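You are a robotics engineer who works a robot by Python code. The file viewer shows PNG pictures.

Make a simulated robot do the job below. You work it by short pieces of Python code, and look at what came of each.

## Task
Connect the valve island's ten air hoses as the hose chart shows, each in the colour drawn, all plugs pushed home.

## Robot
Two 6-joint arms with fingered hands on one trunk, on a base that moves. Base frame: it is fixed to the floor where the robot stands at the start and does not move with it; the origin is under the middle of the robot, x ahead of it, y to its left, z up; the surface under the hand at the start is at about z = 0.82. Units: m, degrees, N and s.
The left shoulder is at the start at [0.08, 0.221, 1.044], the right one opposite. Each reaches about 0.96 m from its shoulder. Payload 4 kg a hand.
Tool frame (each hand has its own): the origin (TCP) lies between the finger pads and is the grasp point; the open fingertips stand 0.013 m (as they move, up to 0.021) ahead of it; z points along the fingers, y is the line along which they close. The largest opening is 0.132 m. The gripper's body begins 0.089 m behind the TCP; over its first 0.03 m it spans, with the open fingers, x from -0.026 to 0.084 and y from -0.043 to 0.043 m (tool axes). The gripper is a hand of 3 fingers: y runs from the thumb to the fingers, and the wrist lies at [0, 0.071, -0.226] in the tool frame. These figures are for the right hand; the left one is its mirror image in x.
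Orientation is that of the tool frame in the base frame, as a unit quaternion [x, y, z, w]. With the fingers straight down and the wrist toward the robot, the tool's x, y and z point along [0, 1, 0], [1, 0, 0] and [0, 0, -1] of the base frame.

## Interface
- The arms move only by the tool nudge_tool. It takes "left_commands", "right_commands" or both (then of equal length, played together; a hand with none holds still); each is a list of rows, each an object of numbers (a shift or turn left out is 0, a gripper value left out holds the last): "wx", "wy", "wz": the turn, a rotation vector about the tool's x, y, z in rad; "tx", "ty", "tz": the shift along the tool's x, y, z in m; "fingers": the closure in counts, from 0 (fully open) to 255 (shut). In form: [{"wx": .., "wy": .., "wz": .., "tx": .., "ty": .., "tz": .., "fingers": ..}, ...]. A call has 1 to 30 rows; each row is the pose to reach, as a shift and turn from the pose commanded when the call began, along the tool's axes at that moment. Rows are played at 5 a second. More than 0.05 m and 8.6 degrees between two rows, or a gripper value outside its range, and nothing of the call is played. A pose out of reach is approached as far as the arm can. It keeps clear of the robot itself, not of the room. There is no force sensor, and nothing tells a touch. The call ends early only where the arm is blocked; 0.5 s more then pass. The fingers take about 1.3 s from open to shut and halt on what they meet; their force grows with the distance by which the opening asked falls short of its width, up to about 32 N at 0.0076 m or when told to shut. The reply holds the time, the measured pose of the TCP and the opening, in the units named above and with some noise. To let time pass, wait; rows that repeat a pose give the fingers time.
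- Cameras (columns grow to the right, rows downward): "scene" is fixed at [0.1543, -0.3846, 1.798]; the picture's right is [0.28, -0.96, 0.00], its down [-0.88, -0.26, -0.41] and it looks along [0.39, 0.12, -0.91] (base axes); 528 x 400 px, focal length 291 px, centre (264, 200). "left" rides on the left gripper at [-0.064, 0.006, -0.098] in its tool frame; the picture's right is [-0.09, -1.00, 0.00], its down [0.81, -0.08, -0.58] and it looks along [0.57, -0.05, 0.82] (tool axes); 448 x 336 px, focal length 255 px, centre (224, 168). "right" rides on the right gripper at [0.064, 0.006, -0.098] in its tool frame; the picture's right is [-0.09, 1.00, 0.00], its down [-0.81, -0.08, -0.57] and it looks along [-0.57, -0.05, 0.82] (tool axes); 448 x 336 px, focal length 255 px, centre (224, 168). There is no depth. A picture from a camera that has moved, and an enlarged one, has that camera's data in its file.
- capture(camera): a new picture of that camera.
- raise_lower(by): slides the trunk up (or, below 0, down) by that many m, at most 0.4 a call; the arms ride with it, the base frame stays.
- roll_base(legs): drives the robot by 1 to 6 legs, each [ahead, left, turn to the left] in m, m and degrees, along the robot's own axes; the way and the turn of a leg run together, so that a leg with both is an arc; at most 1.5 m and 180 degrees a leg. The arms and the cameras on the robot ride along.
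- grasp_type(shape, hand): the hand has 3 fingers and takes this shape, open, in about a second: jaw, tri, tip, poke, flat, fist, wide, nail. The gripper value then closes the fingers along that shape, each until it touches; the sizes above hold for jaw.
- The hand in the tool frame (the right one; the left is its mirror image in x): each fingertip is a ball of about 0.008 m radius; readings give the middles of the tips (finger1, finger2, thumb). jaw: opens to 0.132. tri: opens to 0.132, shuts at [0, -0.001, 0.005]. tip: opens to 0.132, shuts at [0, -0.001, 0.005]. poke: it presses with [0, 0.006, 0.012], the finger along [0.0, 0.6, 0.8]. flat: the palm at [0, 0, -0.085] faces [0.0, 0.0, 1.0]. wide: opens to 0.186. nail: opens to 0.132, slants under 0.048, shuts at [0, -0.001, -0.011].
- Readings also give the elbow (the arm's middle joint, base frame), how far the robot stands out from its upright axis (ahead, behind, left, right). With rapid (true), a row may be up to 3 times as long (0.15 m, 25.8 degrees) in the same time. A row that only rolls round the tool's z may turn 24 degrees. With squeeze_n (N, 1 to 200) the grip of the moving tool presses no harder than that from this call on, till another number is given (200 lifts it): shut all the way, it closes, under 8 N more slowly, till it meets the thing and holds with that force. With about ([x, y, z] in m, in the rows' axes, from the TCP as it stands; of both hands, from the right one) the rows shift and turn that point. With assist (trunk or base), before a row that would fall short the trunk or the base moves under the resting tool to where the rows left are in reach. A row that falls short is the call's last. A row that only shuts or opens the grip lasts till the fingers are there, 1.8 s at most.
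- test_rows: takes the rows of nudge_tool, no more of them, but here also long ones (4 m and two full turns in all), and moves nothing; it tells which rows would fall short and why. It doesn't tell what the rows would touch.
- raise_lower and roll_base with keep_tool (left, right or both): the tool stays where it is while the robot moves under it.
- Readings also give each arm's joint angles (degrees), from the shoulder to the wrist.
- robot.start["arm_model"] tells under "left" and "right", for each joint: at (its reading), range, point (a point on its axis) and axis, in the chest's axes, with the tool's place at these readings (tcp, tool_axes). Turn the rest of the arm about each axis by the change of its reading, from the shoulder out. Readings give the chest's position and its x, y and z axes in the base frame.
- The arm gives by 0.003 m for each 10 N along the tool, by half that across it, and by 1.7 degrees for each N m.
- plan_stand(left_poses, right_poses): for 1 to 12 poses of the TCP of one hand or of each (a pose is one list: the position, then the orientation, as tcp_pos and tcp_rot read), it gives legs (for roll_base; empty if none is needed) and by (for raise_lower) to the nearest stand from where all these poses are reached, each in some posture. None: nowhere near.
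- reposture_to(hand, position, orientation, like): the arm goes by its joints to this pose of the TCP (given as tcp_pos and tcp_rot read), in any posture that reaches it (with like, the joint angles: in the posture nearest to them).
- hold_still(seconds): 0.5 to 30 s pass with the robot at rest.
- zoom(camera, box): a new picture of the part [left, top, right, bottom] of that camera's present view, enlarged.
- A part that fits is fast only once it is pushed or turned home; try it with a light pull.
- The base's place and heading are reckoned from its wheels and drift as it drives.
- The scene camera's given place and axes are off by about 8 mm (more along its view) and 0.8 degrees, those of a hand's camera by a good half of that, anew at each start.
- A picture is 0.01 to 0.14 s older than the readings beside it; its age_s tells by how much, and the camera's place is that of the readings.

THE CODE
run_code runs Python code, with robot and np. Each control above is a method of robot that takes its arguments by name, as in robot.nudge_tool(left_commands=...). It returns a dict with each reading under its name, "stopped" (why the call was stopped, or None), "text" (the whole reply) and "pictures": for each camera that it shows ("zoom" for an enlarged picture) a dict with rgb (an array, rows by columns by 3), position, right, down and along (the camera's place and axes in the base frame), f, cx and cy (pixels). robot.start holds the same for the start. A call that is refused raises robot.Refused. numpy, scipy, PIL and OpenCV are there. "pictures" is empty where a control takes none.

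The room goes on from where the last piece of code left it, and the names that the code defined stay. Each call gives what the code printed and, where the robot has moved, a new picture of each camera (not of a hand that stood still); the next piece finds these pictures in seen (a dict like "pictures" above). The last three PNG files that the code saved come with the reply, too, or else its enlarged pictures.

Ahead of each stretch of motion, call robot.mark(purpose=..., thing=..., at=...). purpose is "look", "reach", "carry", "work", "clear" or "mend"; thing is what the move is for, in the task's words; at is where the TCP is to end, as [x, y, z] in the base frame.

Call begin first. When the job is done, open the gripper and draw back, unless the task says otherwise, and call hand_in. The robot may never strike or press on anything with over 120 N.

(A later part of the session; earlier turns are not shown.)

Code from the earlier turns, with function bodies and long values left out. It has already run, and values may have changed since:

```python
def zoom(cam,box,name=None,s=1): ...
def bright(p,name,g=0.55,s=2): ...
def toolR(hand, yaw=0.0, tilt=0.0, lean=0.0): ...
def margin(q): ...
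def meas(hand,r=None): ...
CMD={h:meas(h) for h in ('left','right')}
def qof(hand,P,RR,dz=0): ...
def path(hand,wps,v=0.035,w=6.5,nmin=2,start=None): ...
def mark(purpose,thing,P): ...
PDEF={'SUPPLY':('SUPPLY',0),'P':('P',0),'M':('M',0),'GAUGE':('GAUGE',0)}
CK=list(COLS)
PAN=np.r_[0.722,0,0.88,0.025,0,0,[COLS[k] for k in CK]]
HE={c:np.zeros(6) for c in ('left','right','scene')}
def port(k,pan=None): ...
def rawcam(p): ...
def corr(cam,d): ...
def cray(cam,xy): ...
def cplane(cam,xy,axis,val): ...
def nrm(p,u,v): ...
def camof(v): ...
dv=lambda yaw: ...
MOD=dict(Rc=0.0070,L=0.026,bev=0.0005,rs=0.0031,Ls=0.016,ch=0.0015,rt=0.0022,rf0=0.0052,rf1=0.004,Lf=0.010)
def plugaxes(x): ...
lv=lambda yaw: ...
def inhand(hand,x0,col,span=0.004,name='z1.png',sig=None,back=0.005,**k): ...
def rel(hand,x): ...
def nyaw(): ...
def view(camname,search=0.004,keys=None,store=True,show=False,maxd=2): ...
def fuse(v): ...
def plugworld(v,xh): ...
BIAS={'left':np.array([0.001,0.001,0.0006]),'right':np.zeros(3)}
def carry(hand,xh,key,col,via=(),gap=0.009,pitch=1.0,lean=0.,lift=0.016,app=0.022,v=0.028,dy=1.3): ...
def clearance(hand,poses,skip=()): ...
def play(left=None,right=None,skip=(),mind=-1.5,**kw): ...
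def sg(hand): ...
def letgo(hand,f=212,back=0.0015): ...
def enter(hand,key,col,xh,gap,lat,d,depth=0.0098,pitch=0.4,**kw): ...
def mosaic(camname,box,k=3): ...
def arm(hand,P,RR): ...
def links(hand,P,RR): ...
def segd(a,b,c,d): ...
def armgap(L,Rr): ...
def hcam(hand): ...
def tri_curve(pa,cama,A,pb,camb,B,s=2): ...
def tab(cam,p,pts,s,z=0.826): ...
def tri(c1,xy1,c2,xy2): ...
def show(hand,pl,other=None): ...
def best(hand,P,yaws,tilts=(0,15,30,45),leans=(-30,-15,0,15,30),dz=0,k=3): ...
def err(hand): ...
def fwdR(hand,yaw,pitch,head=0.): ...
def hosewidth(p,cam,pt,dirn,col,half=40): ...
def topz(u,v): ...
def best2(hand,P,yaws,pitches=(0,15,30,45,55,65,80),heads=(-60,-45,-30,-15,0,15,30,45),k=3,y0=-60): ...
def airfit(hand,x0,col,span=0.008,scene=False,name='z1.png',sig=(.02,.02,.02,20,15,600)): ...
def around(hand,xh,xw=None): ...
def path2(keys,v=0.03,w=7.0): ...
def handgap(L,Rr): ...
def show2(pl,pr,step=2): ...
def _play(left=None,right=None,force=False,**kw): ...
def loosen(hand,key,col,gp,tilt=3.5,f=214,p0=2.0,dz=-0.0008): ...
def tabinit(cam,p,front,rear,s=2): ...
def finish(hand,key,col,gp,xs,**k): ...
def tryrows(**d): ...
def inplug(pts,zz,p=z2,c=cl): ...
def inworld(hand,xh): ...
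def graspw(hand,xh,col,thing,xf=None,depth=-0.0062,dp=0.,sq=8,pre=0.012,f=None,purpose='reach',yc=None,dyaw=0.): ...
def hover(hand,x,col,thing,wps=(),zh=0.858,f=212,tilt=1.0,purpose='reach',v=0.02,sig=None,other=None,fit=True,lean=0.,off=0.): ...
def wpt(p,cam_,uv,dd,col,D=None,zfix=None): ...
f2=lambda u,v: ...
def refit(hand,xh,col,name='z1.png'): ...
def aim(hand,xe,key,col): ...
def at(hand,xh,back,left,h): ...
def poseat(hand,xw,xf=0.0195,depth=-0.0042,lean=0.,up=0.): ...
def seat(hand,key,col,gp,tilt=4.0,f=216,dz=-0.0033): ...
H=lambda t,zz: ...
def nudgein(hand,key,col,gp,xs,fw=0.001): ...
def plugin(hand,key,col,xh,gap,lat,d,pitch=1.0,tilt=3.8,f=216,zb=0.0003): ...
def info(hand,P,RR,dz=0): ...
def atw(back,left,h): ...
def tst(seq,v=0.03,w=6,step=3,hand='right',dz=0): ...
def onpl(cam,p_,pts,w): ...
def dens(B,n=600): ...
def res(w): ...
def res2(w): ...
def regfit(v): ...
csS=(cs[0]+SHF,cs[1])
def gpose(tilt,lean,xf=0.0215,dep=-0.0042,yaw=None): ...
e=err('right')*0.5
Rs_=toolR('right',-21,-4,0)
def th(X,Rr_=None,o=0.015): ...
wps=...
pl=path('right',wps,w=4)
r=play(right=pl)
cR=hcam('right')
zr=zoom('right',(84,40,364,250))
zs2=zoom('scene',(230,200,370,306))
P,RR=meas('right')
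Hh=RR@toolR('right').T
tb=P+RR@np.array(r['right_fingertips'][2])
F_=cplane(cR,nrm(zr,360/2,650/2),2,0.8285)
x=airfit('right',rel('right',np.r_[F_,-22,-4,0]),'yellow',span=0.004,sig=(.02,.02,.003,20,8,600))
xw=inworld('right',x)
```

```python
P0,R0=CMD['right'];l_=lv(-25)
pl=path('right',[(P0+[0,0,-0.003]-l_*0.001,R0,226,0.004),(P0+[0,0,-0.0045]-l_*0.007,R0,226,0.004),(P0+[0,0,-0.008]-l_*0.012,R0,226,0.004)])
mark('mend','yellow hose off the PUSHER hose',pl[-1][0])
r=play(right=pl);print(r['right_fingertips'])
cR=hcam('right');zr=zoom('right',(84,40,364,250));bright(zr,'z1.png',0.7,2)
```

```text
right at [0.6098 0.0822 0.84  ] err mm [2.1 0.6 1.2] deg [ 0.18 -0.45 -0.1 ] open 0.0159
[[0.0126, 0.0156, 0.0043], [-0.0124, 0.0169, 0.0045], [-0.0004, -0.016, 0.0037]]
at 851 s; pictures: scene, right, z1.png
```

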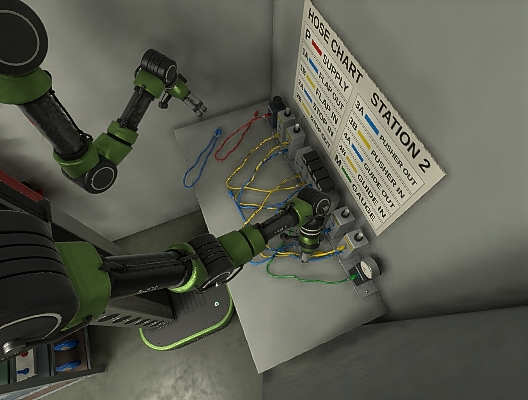

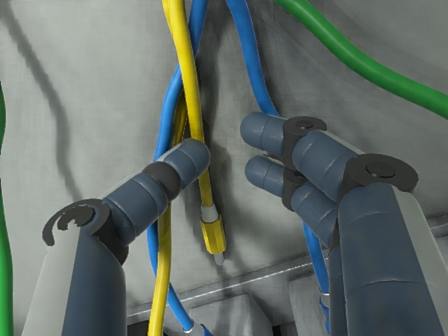

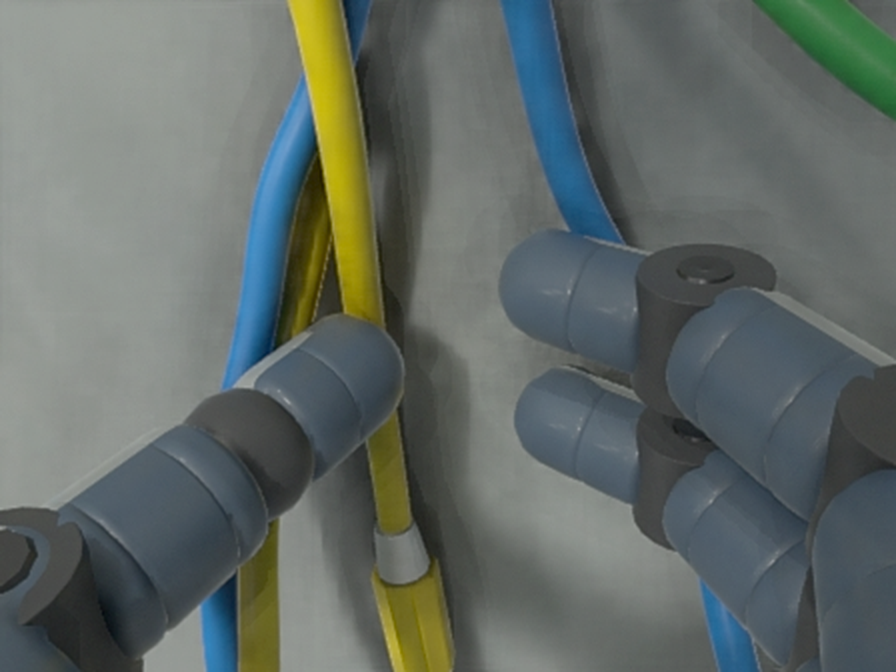

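```python
P0,R0=CMD['right']
pl=path('right',[(P0+l_*0.028+[0,0,0.0005],R0,226,0.006)])
mark('mend','yellow hose off the PUSHER hose',pl[-1][0])
r=play(right=pl);print(r['right_fingertips'])
cR=hcam('right');zr=zoom('right',(84,70,364,280));bright(zr,'z1.png',0.7,2)
```

```text
right at [0.6189 0.1067 0.8398] err mm [-0.7 -0.2  0.5] deg [ 0.14 -0.34 -0.19] open 0.0135
[[0.0114, 0.016, 0.006], [-0.0119, 0.014, 0.0044], [0.0003, -0.0172, 0.0036]]
at 854 s; pictures: scene, right, z1.png
```

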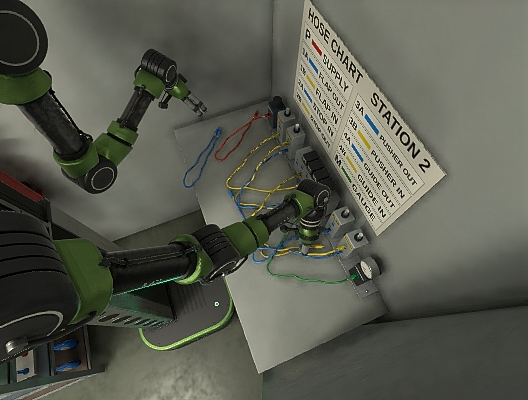

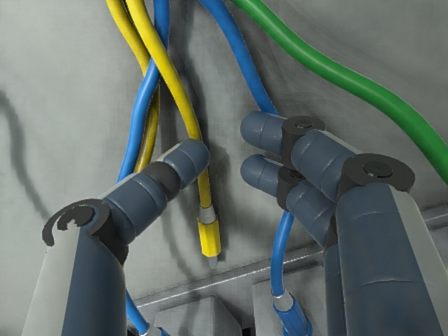

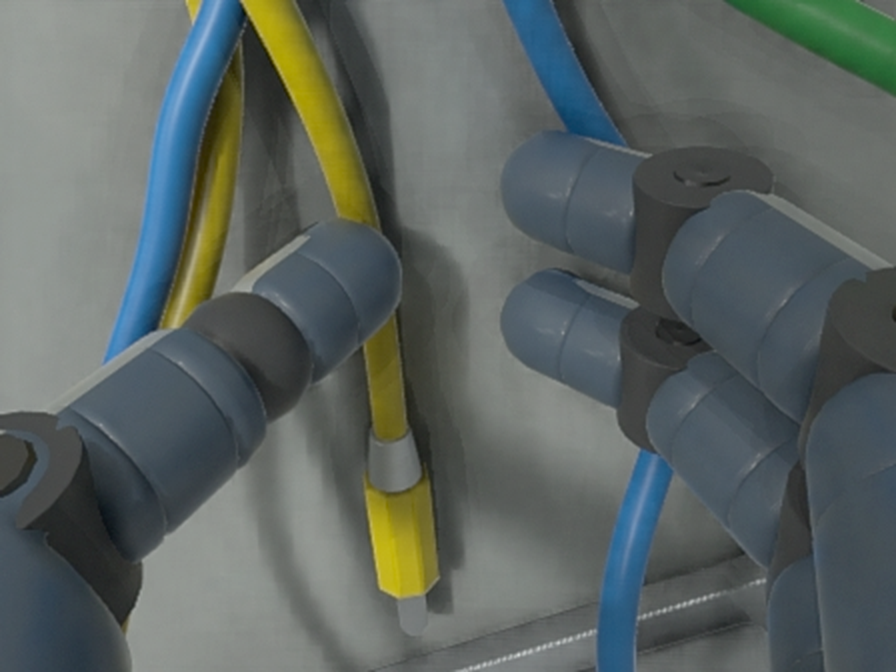

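```python
P0,R0=CMD['right']
pl=path('right',[(P0+[-0.030,-0.001,-0.0003],R0,226,0.006)])
print(min(margin(qof('right',P_,R_)) for P_,R_,f_ in pl))
mark('mend','yellow hose plug clear of FLAP OUT',pl[-1][0])
r=play(right=pl);print(r['right_fingertips'])
cR=hcam('right');zr=zoom('right',(84,70,364,280));bright(zr,'z2.png',0.7,2)
zs2=zoom('scene',(215,185,365,299));bright(zs2,'z3.png',0.7,2)
```

```text
8.028635145540477
right at [0.5894 0.1066 0.8388] err mm [-0.1  0.7 -0.2] deg [ 0.18 -0.45 -0.1 ] open 0.0157
[[0.0119, 0.0169, 0.0048], [-0.0117, 0.0169, 0.0052], [0.0003, -0.0172, 0.0036]]
at 855 s; pictures: scene, right, z2.png, z3.png
```

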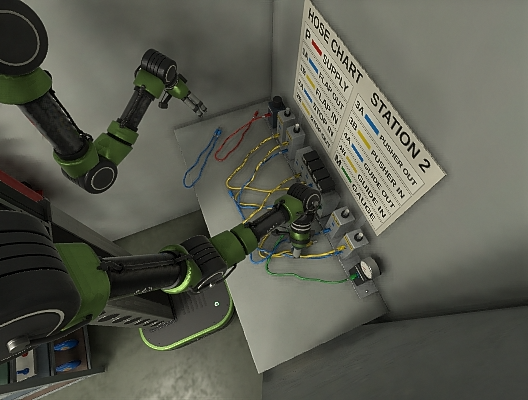

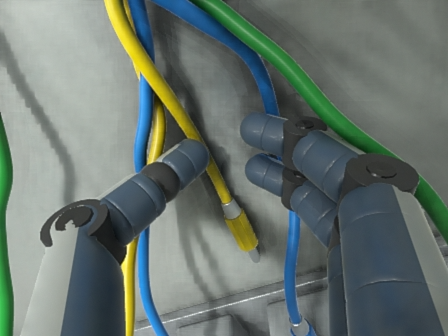

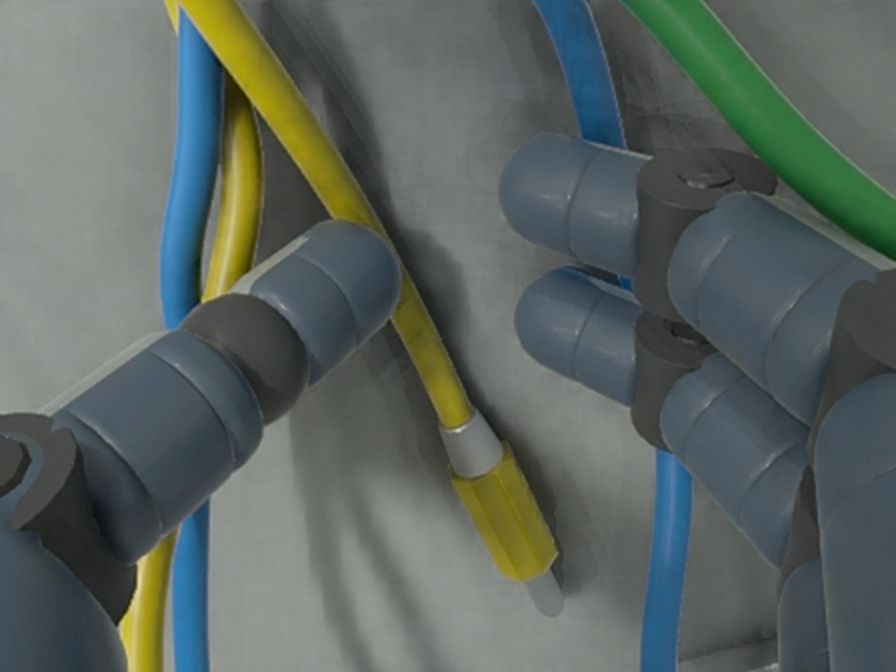

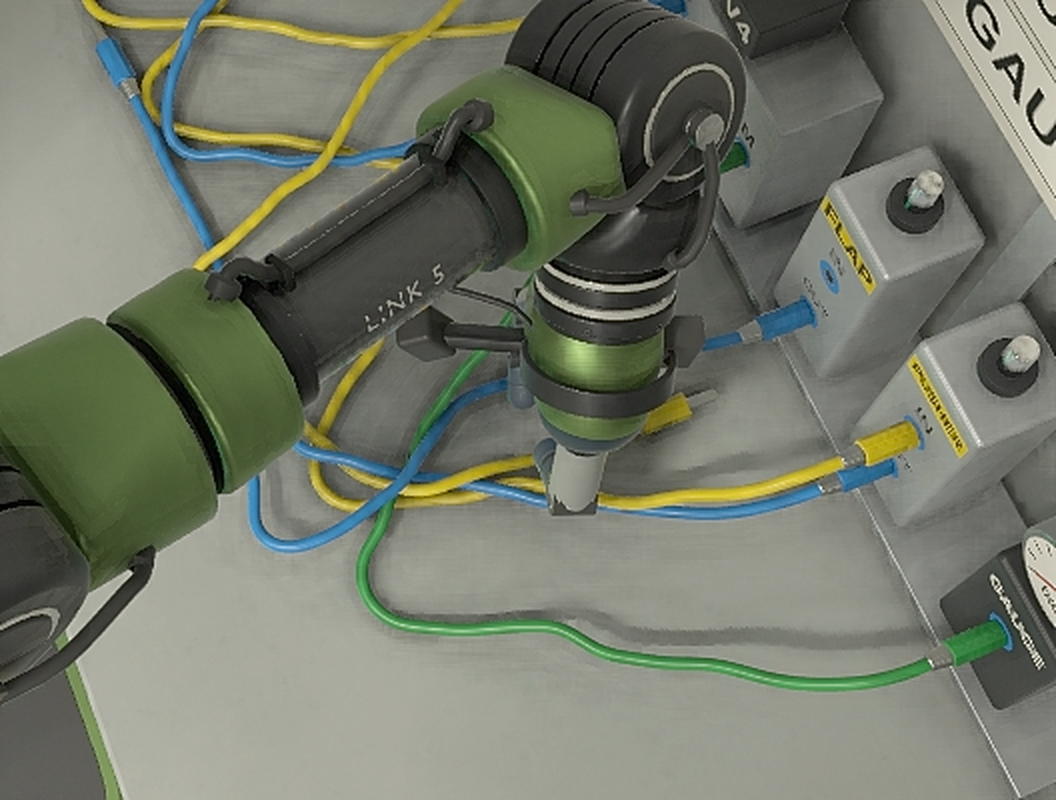

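```python
P0,R0=CMD['right']
pl=path('right',[(P0+[0.002,-0.003,0.004],toolR('right',-19,-4,0),222,0.004),(P0+[0.012,-0.011,0.008],toolR('right',-12,-4,0),213,0.006)],w=4)
mark('mend','yellow hose plug that slipped',pl[-1][0])
r=play(right=pl);print(r['right_fingertips'])
cR=hcam('right');zr=zoom('right',(84,70,364,280));bright(zr,'z2.png',0.7,2)
```

```text
right at [0.6011 0.0957 0.846 ] err mm [-0.5  0.8 -1. ] deg [ 0.18  0.1  -0.15] open 0.0228
[[0.0122, 0.0195, 0.0062], [-0.0116, 0.0201, 0.0064], [0.0001, -0.0212, 0.005]]
at 857 s; pictures: scene, right, z2.png
```

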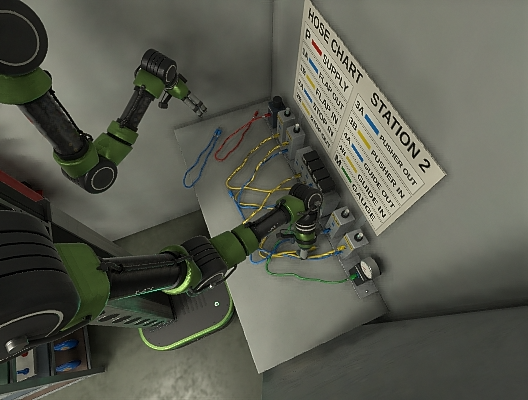

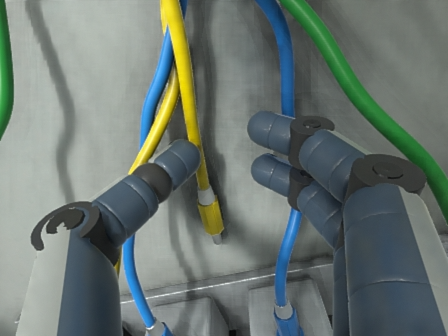

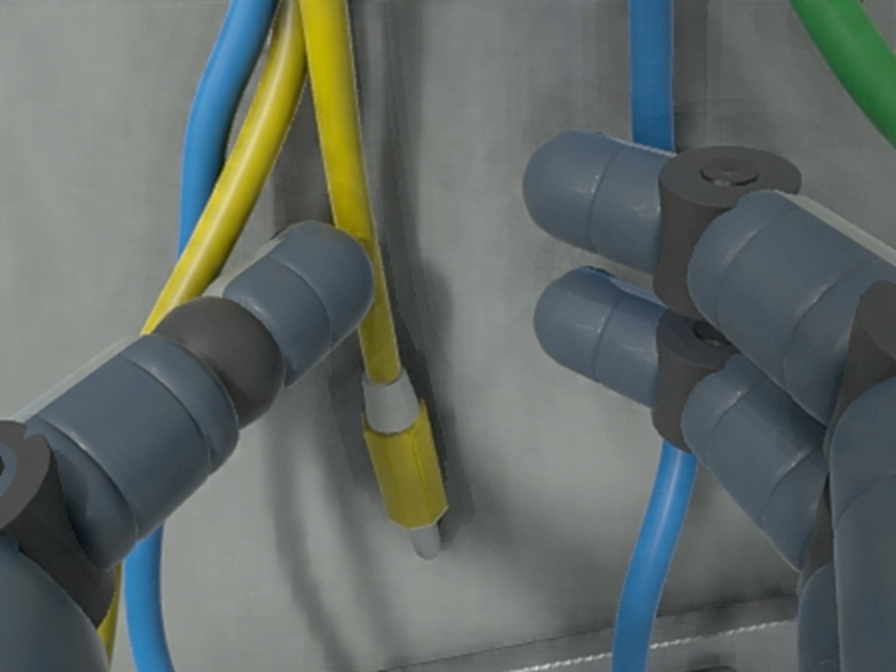

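```python
F_=cplane(cR,nrm(zr,420/2,512/2),2,0.8285)
x=airfit('right',rel('right',np.r_[F_,-8,-8,0]),'yellow',span=0.004,sig=(.02,.02,.003,20,8,600));xw=inworld('right',x);print(xw)
ax_=plugaxes(xw)[:,0]
for t_ in (-4,-8):
    g,Rg=gpose(t_,0,dep=-0.005);print(g,clearance('right',[(g,Rg,213)]),info('right',g,Rg)[:2])
```

```text
plug [ 0.0611 -0.0126 -0.0137] yaw 3.0 pitch -1.7 roll -10 n [121, 30, 31] med res 0.24 score None
[ 0.657   0.0708  0.8279 -9.1242 -5.8477 -9.522 ]
[0.6363 0.0748 0.835 ] {'plug FLAP OUT': 10.9} (20, [-13.0, 26.0, 51.0, -36.0, -95.0, -68.0])
[0.6367 0.0748 0.835 ] {'plug FLAP OUT': 7.7} (20, [-12.0, 29.0, 44.0, -35.0, -95.0, -70.0])
at 857 s; pictures: z1.png
```

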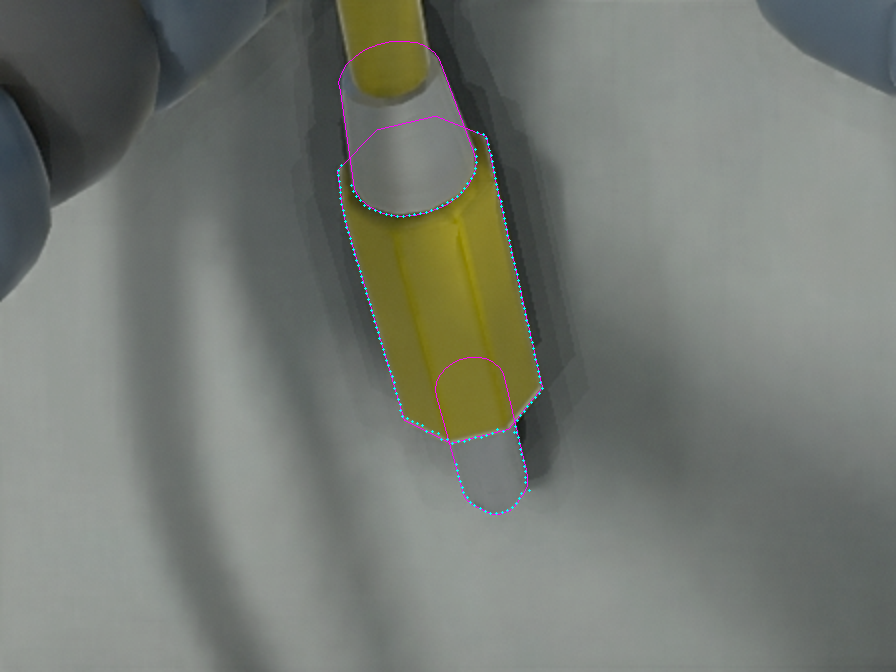

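```python
e=err('right')*0.6;Rg=toolR('right',-8,-5,0)
pl=path('right',[(np.array([0.611,0.0865,0.8415])-e,toolR('right',-10,-4,0),213,0.005),(np.array([0.636,0.0785,0.8385])-e,Rg,213,0.007)],w=4)
mark('mend','yellow hose plug that slipped',pl[-1][0])
r=play(right=pl);print(r['right_fingertips'])
cR=hcam('right');zr=zoom('right',(84,70,364,280));bright(zr,'z2.png',0.7,2)
x=airfit('right',rel('right',xw),'yellow',span=0.007,sig=(.02,.02,.004,20,8,600));xw=inworld('right',x);print(xw)
```

```text
right near: {'plug FLAP OUT': 11.4}
right at [0.6327 0.0792 0.8373] err mm [-3.6  1.1 -1.8] deg [-0.2   0.05  0.13] open 0.0227
[[0.0122, 0.0195, 0.0062], [-0.0116, 0.0201, 0.0064], [0.0003, -0.0198, 0.0044]]
plug [ 0.0275 -0.0051 -0.007 ] yaw 3.0 pitch -4.6 roll -14 n [124, 35, 28] med res 0.24 score None
[  0.6586   0.0704   0.8279  -4.8509  -9.6256 -13.6941]
at 860 s; pictures: scene, right, z2.png, z1.png
```

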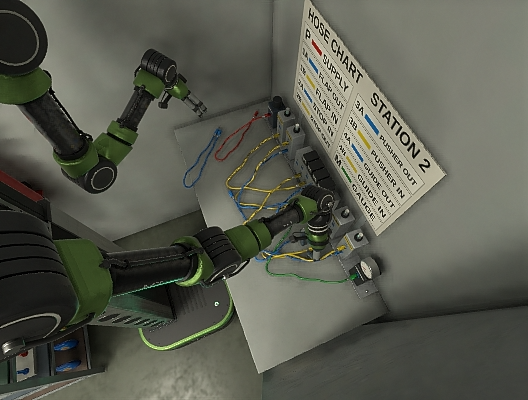

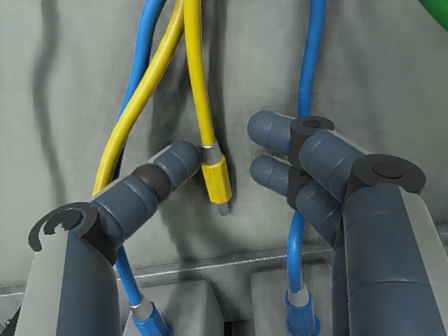

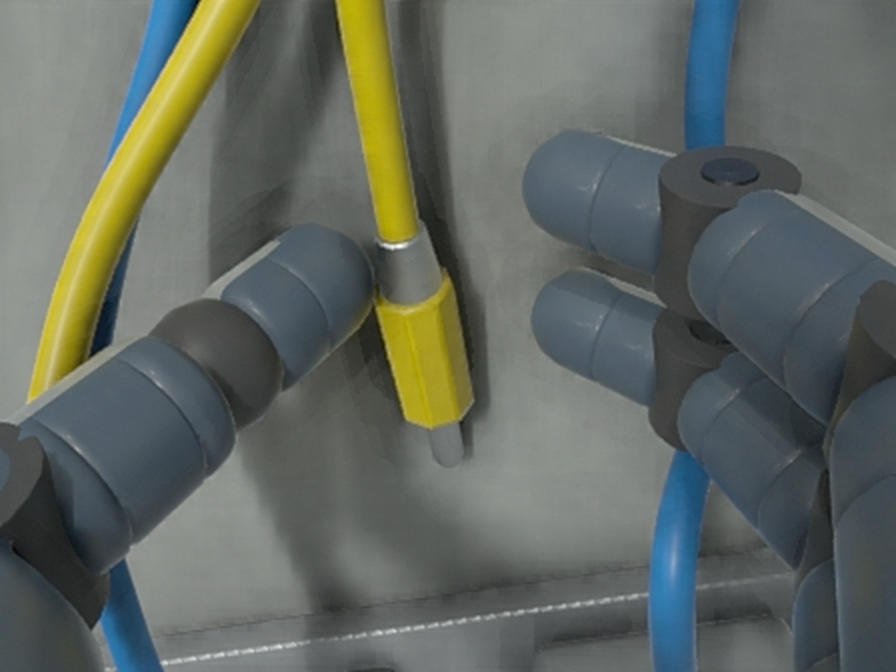

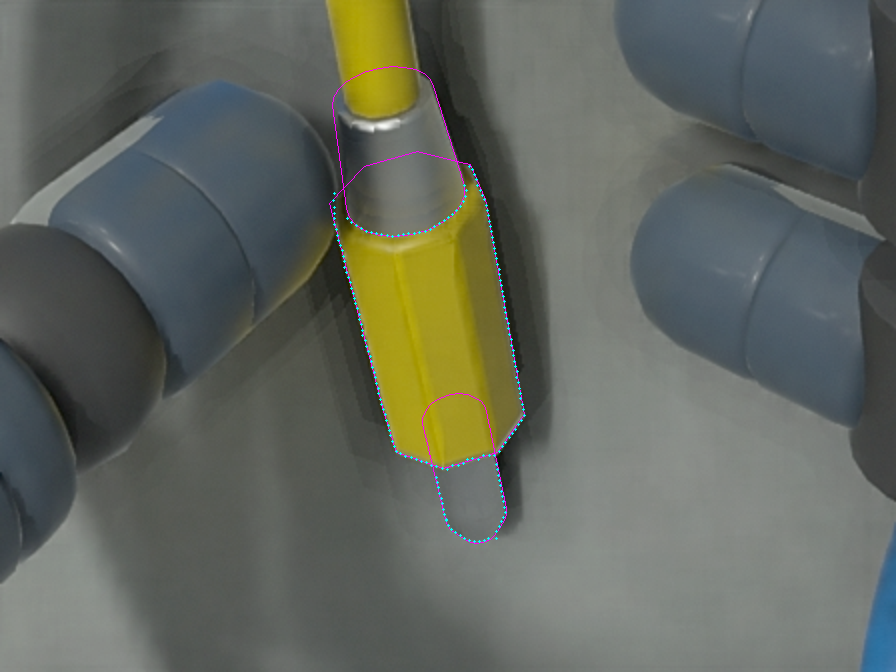

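```python
ax_=plugaxes(xw)[:,0];g,Rg=gpose(-6.5,2,xf=0.0205,dep=-0.0047,yaw=xw[3]+1);e=np.array([-0.0025,0.001,-0.0012]);g=g-e
print(g,CMD['right'][0]);mark('mend','yellow hose plug that slipped',g)
r=play(right=path('right',[(g,Rg,215,0.004)])+[(g,Rg,255)]*2,squeeze_n=12);print(r['right_fingertips'])
xh=inhand('right',[0.0205,-0.0007,-0.0055,-1,-3,xw[5]],'yellow',span=0.004,dyaw=8,sig=[.01,.01,.002,10,3,600])
```

```text
[0.6415 0.0716 0.8372] [0.6363 0.078  0.8391]
right near: {'plug FLAP OUT': 6.4}
right at [0.6392 0.0742 0.836 ] err mm [-2.3  2.6 -1.2] deg [ 0.06 -0.27  0.21] open 0.0079
[[0.0124, 0.0121, 0.0049], [-0.0118, 0.0134, 0.0066], [0.0, -0.0121, 0.0045]]
plug [ 0.0224  0.0013 -0.0058] yaw 0.9 pitch -2.5 roll -18 n [107, 37, 23] med res 0.43 score 0.88
at 862 s; pictures: scene, right, z1.png
```

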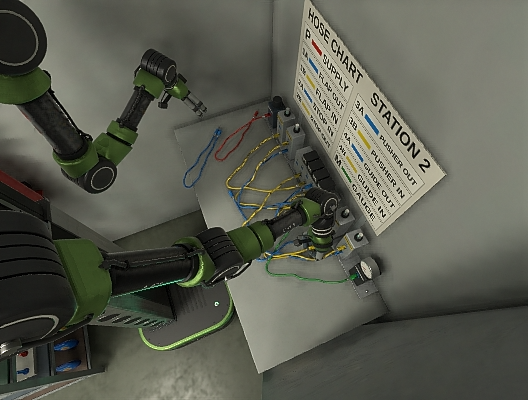

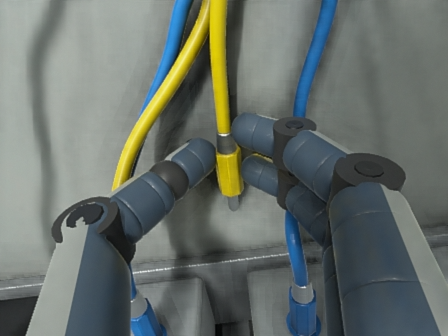

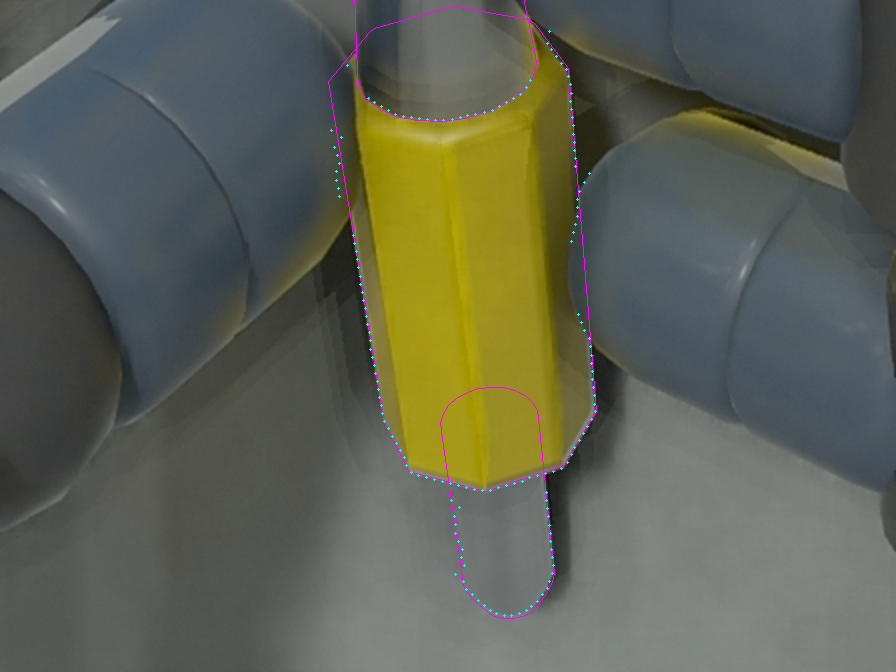

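```python
BIAS['right']=np.array([-0.0005,0.001,0.0])
xh,gap,lat,d=carry('right',xh,'FLAP IN','yellow',via=[((0.638,0.075,0.875),toolR('right',-5,5,0)),((0.643,0.083,0.915),toolR('right',-3,11,0))],dy=0,v=0.012,app=0.012,lift=0.010,pitch=2.5,gap=0.009)
```

```text
right near: {'plug FLAP OUT': 6.9}
right at [0.6747 0.0981 0.9165] err mm [-0.1 -0.3 -1.8] deg [-0.05 -0.18 -0.12] open 0.0051
[[0.0124, 0.0104, 0.0061], [-0.0118, 0.0134, 0.0066], [0.0, -0.0109, 0.0039]]
plug [ 0.0226  0.0017 -0.0055] yaw 0.0 pitch -0.6 roll 20 n [86, 39, 22] med res 0.38 score None
right {'FLAP IN': [-1.78, -0.01, 8.441, 107]}
FLAP IN tip gap 8.6 mm, off u -1.51 z 0.43, yaw -1.1 pitch 4.6; body gap 24.3 | hand-cmd [-0.3 -0.5 -1.1]
at 865 s; pictures: scene, right, z1.png
```

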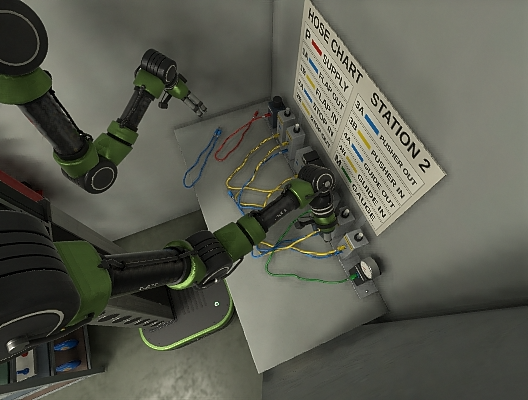

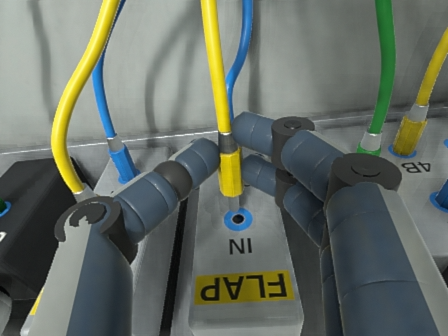

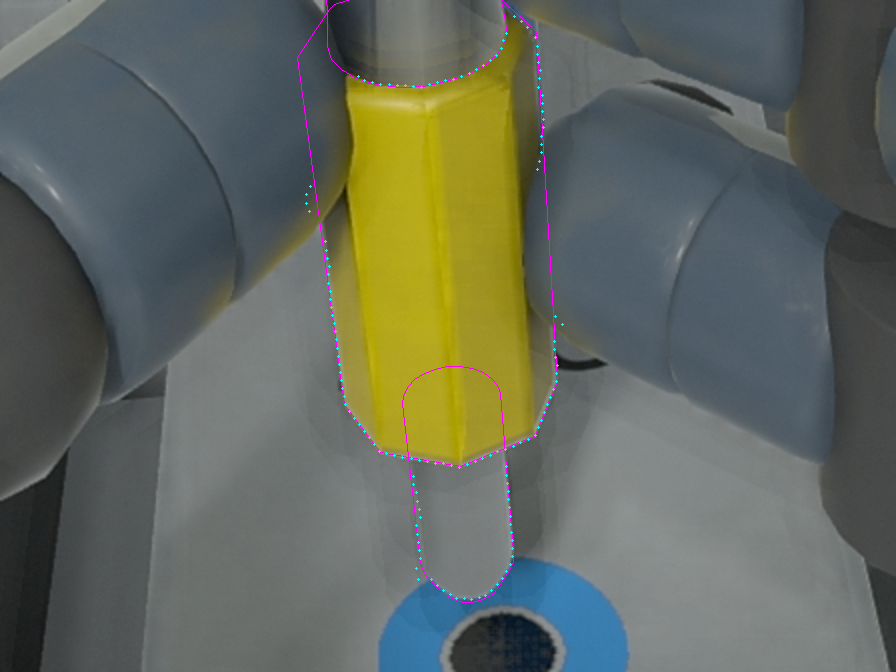

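```python
def aim2(hand,xh,key,n=2):
    out=[]
    for i in range(n):
        v=view(hand,0.004,keys=[key],store=False);fuse(v);F,d=plugworld(v,xh);o,dd=cray(camof(v),v['obs'][key])
        S1=cplane(camof(v),v['obs'][key],0,port(key)[0]);S2=o+dd*8.5e-3/v['size'][key][0];S=0.35*S1+0.65*S2
        e=F+d*MOD['Ls']-S;nn=dv(nyaw());out.append(np.r_[-e@nn,e-(e@nn)*nn]);print(((S2-S1)*1e3).round(2),(out[-1]*1e3).round(2))
    m=np.mean(out,0);return m[0],m[1:],d
gap,lat,d=aim2('right',xh,'FLAP IN')
gp,xs,Pw=enter('right','FLAP IN','yellow',xh,gap,lat-[0,0,0.0003],d,pitch=2.0)
```

```text
[ 0.47 -0.02 -0.37] [ 8.97 -0.02 -1.5   0.68]
[ 0.47 -0.02 -0.37] [ 8.97 -0.02 -1.5   0.67]
right near: {'FLAP': 7.2}
right at [0.6925 0.0989 0.9187] err mm [-1.3  0.  -1. ] deg [0.   0.34 0.02] open 0.005
[[0.012, 0.0121, 0.0058], [-0.0113, 0.0127, 0.0061], [0.0, -0.0109, 0.0039]]
FLAP IN body gap 6.6 mm off [ 0.3 -0.4] yaw -0.5 pitch 3.8 nfer 22 ring (8.467, 68) | in hand [22.8  1.2 -5.4] [-0.6  1.6] hand-socket [-29.6  -0.6   4.1] hand-cmd [-1.5  0.2 -1. ]
at 867 s; pictures: scene, right, z1.png
```

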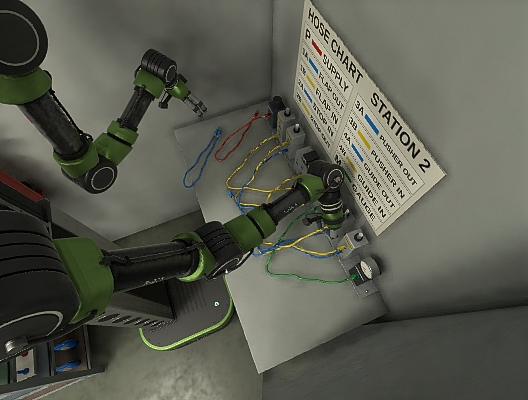

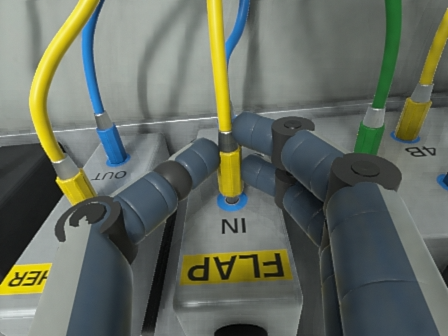

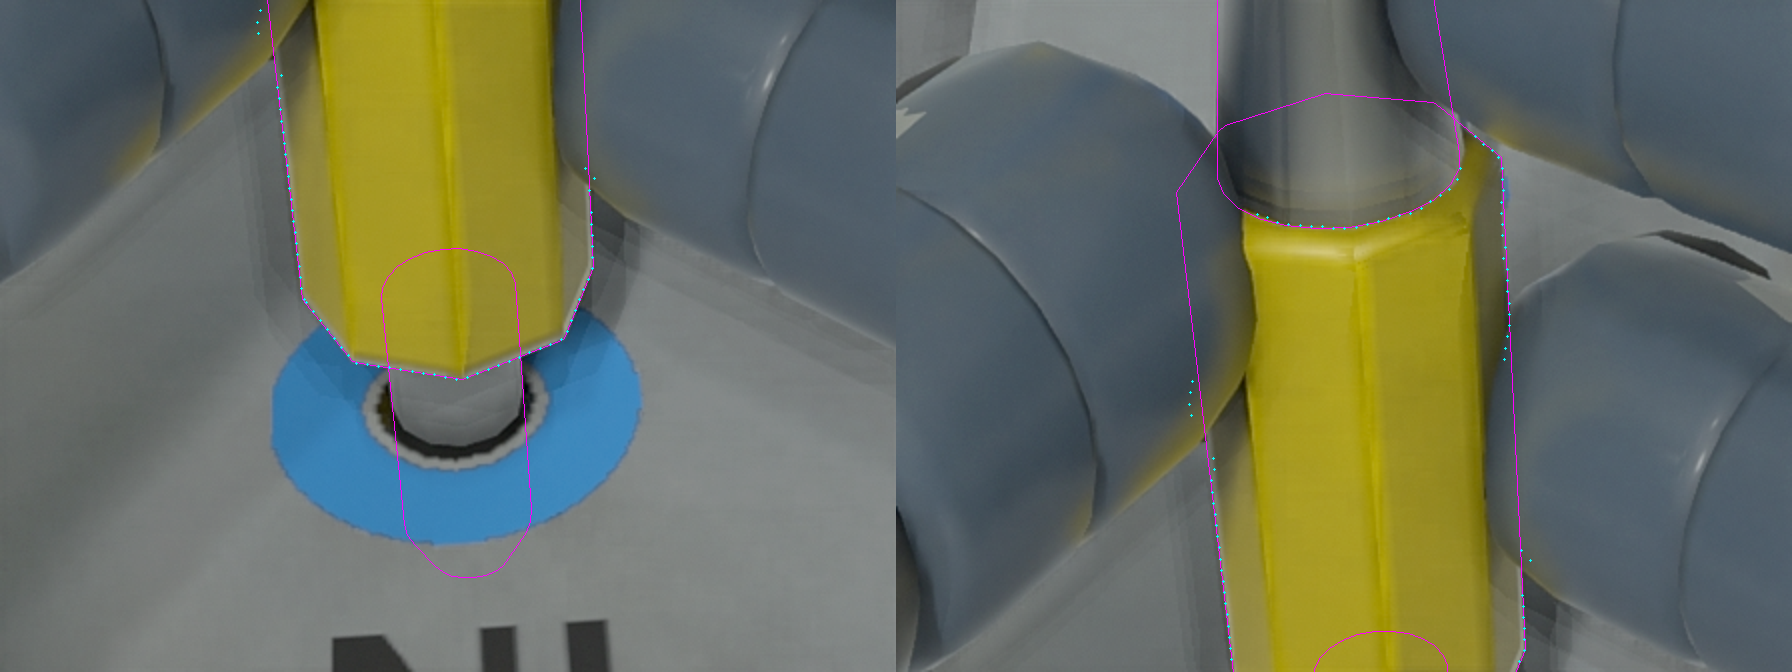

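```python
PAN[6+CK.index(PDEF['FLAP IN'][0])]-=0.0016
BIAS['right']=np.array([-0.0012,0.0,-0.001])
gp,xs,Pw=seat('right','FLAP IN','yellow',gp,tilt=4.0,dz=-0.003,f=218)
```

```text
right near: {'FLAP': 7.3}
right at [0.6908 0.1007 0.9166] err mm [-0.5  1.2  0.3] deg [ 0.12 -0.1   0.04] open 0.0186
FLAP IN body gap 6.5 mm off [ 0.1 -0.6] yaw 0.3 pitch 6.3 nfer 23 ring (8.468, 68) | in hand [25.1 -0.6 -3.2] [-2.1  2.3] hand-socket [-31.8   0.1   0.9] hand-cmd [-1.2 -1.3 -0.9]
at home: {'FLAP': 3.5}
right near: {'FLAP': -5.5, 'PUSHER': 10.3}
right at [0.7001 0.1005 0.9171] err mm [-7.1  0.  -4.1] deg [0.08 0.77 0.03] open 0.0068
[[0.0119, 0.0095, 0.0055], [-0.0116, 0.0115, 0.0049], [-0.0005, -0.0109, 0.0031]]
FLAP IN body gap -0.6 mm off [ 0.  -0.1] yaw 0.0 pitch 0.4 nfer 24 ring (8.389, 67) | in hand [23.3 -0.4 -3.6] [-2.4 -2.7] hand-socket [-22.8  -0.2   2.2] hand-cmd [-8.2 -2.6 -4.4]
right near: {'FLAP': -4.3, 'PUSHER': 11.2}
right at [0.6984 0.1001 0.9161] err mm [ 1.4 -0.6 -3.7] deg [0.02 0.1  0.03] open 0.0068
FLAP IN body gap -0.6 mm off [ 0.1 -0. ] yaw -0.2 pitch 0.3 nfer 24 ring (8.49, 68) | in hand [24.1 -0.6 -4. ] [-2.7 -3.5] hand-socket [-23.7   0.1   2.4] hand-cmd [ 1.1 -2.5 -2.9]
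DONE FLAP IN
at 873 s; pictures: scene, right, z1.png, z2.png
```

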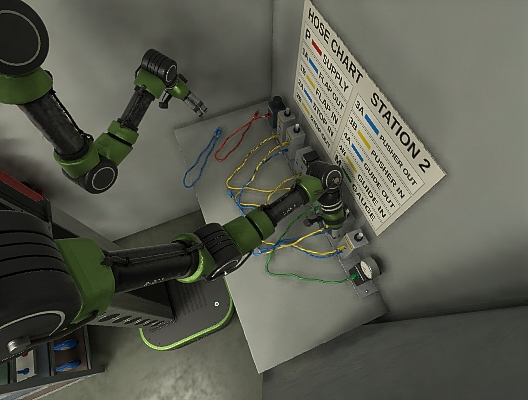

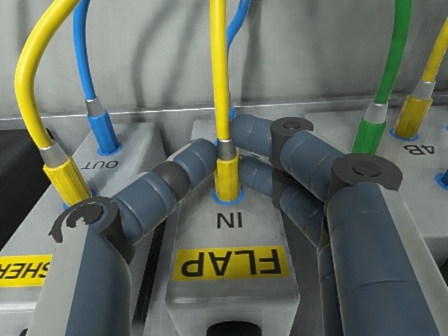

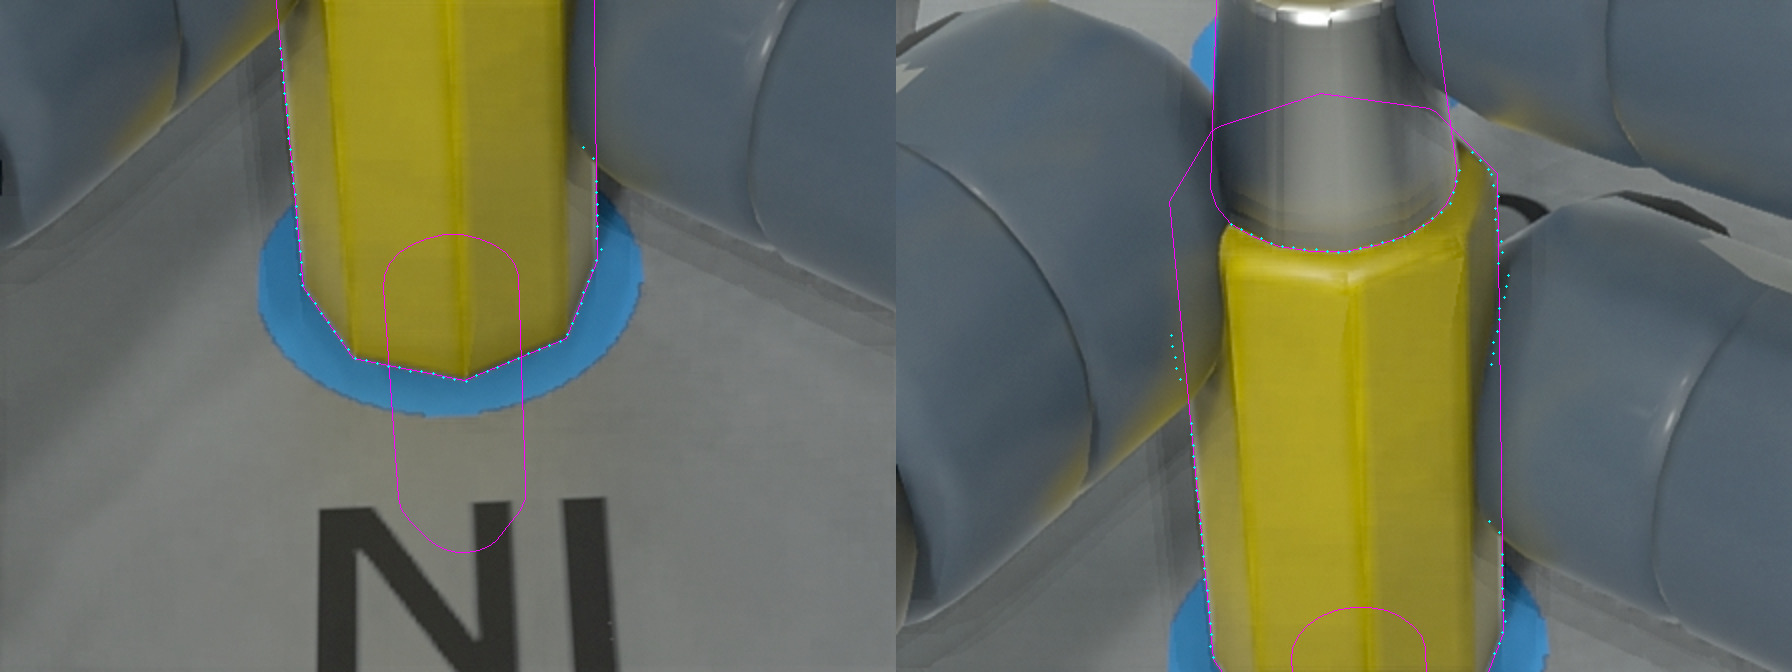

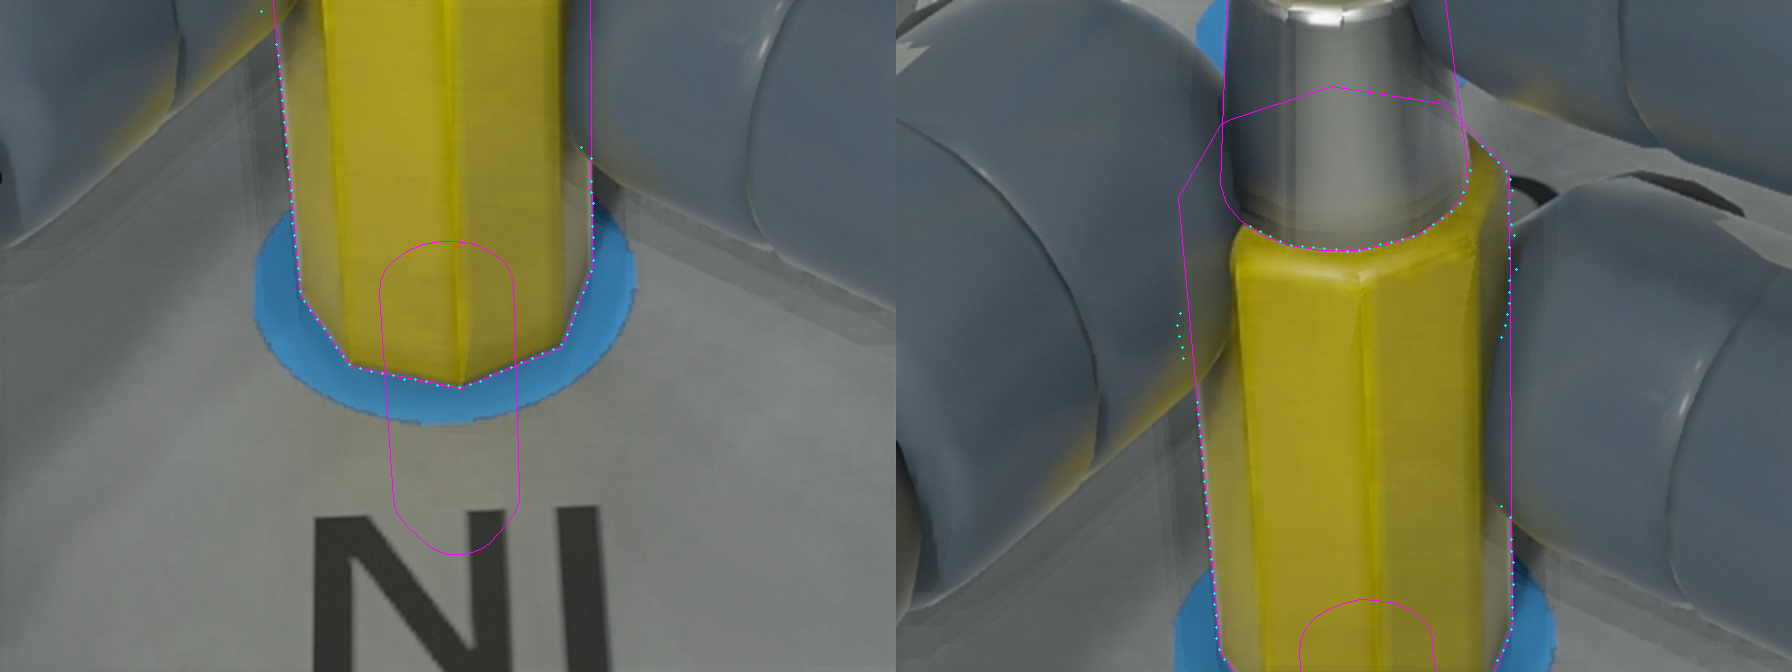

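```python
wps=letgo('right',216)
pl=path('right',wps+[(np.array([0.655,0.085,0.975]),toolR('right',5,14,3),212,0.025),(np.array([0.56,-0.02,0.985]),toolR('right',25,15,5),212,0.035)])
print([round(margin(qof('right',P_,R_))) for P_,R_,f_ in pl]);mark('clear','plug pushed home',pl[-1][0])
r=play(right=pl,skip=['plug FLAP IN'],mind=-3)
p=robot.capture(camera='scene')['pictures']['scene'];bright(p,'sc.png',0.7,2)
zt=zoom('scene',(170,95,330,216));bright(zt,'z1.png',0.6,2)
pl_=robot.capture(camera='left')['pictures']['left'];bright(pl_,'l.png',0.6,2);cl_=corr(rawcam(pl_),HE['left'])
```

```text
right near: {'FLAP': 3.3, 'plug FLAP IN': 1.0}
right at [0.6993 0.1026 0.9172] err mm [ 0.7  1.9 -2.6] deg [ 0.13 -0.1  -0.07] open 0.0211
[19, 17, 16, 16, 18, 20, 24, 28, 32, 30]
right near: {'FLAP': 3.5}
right at [ 0.5582 -0.02    0.9828] err mm [-1.8  0.  -2.2] deg [-0.1   0.18 -0.06] open 0.0218
at 877 s; pictures: scene, right, sc.png, z1.png, l.png
```

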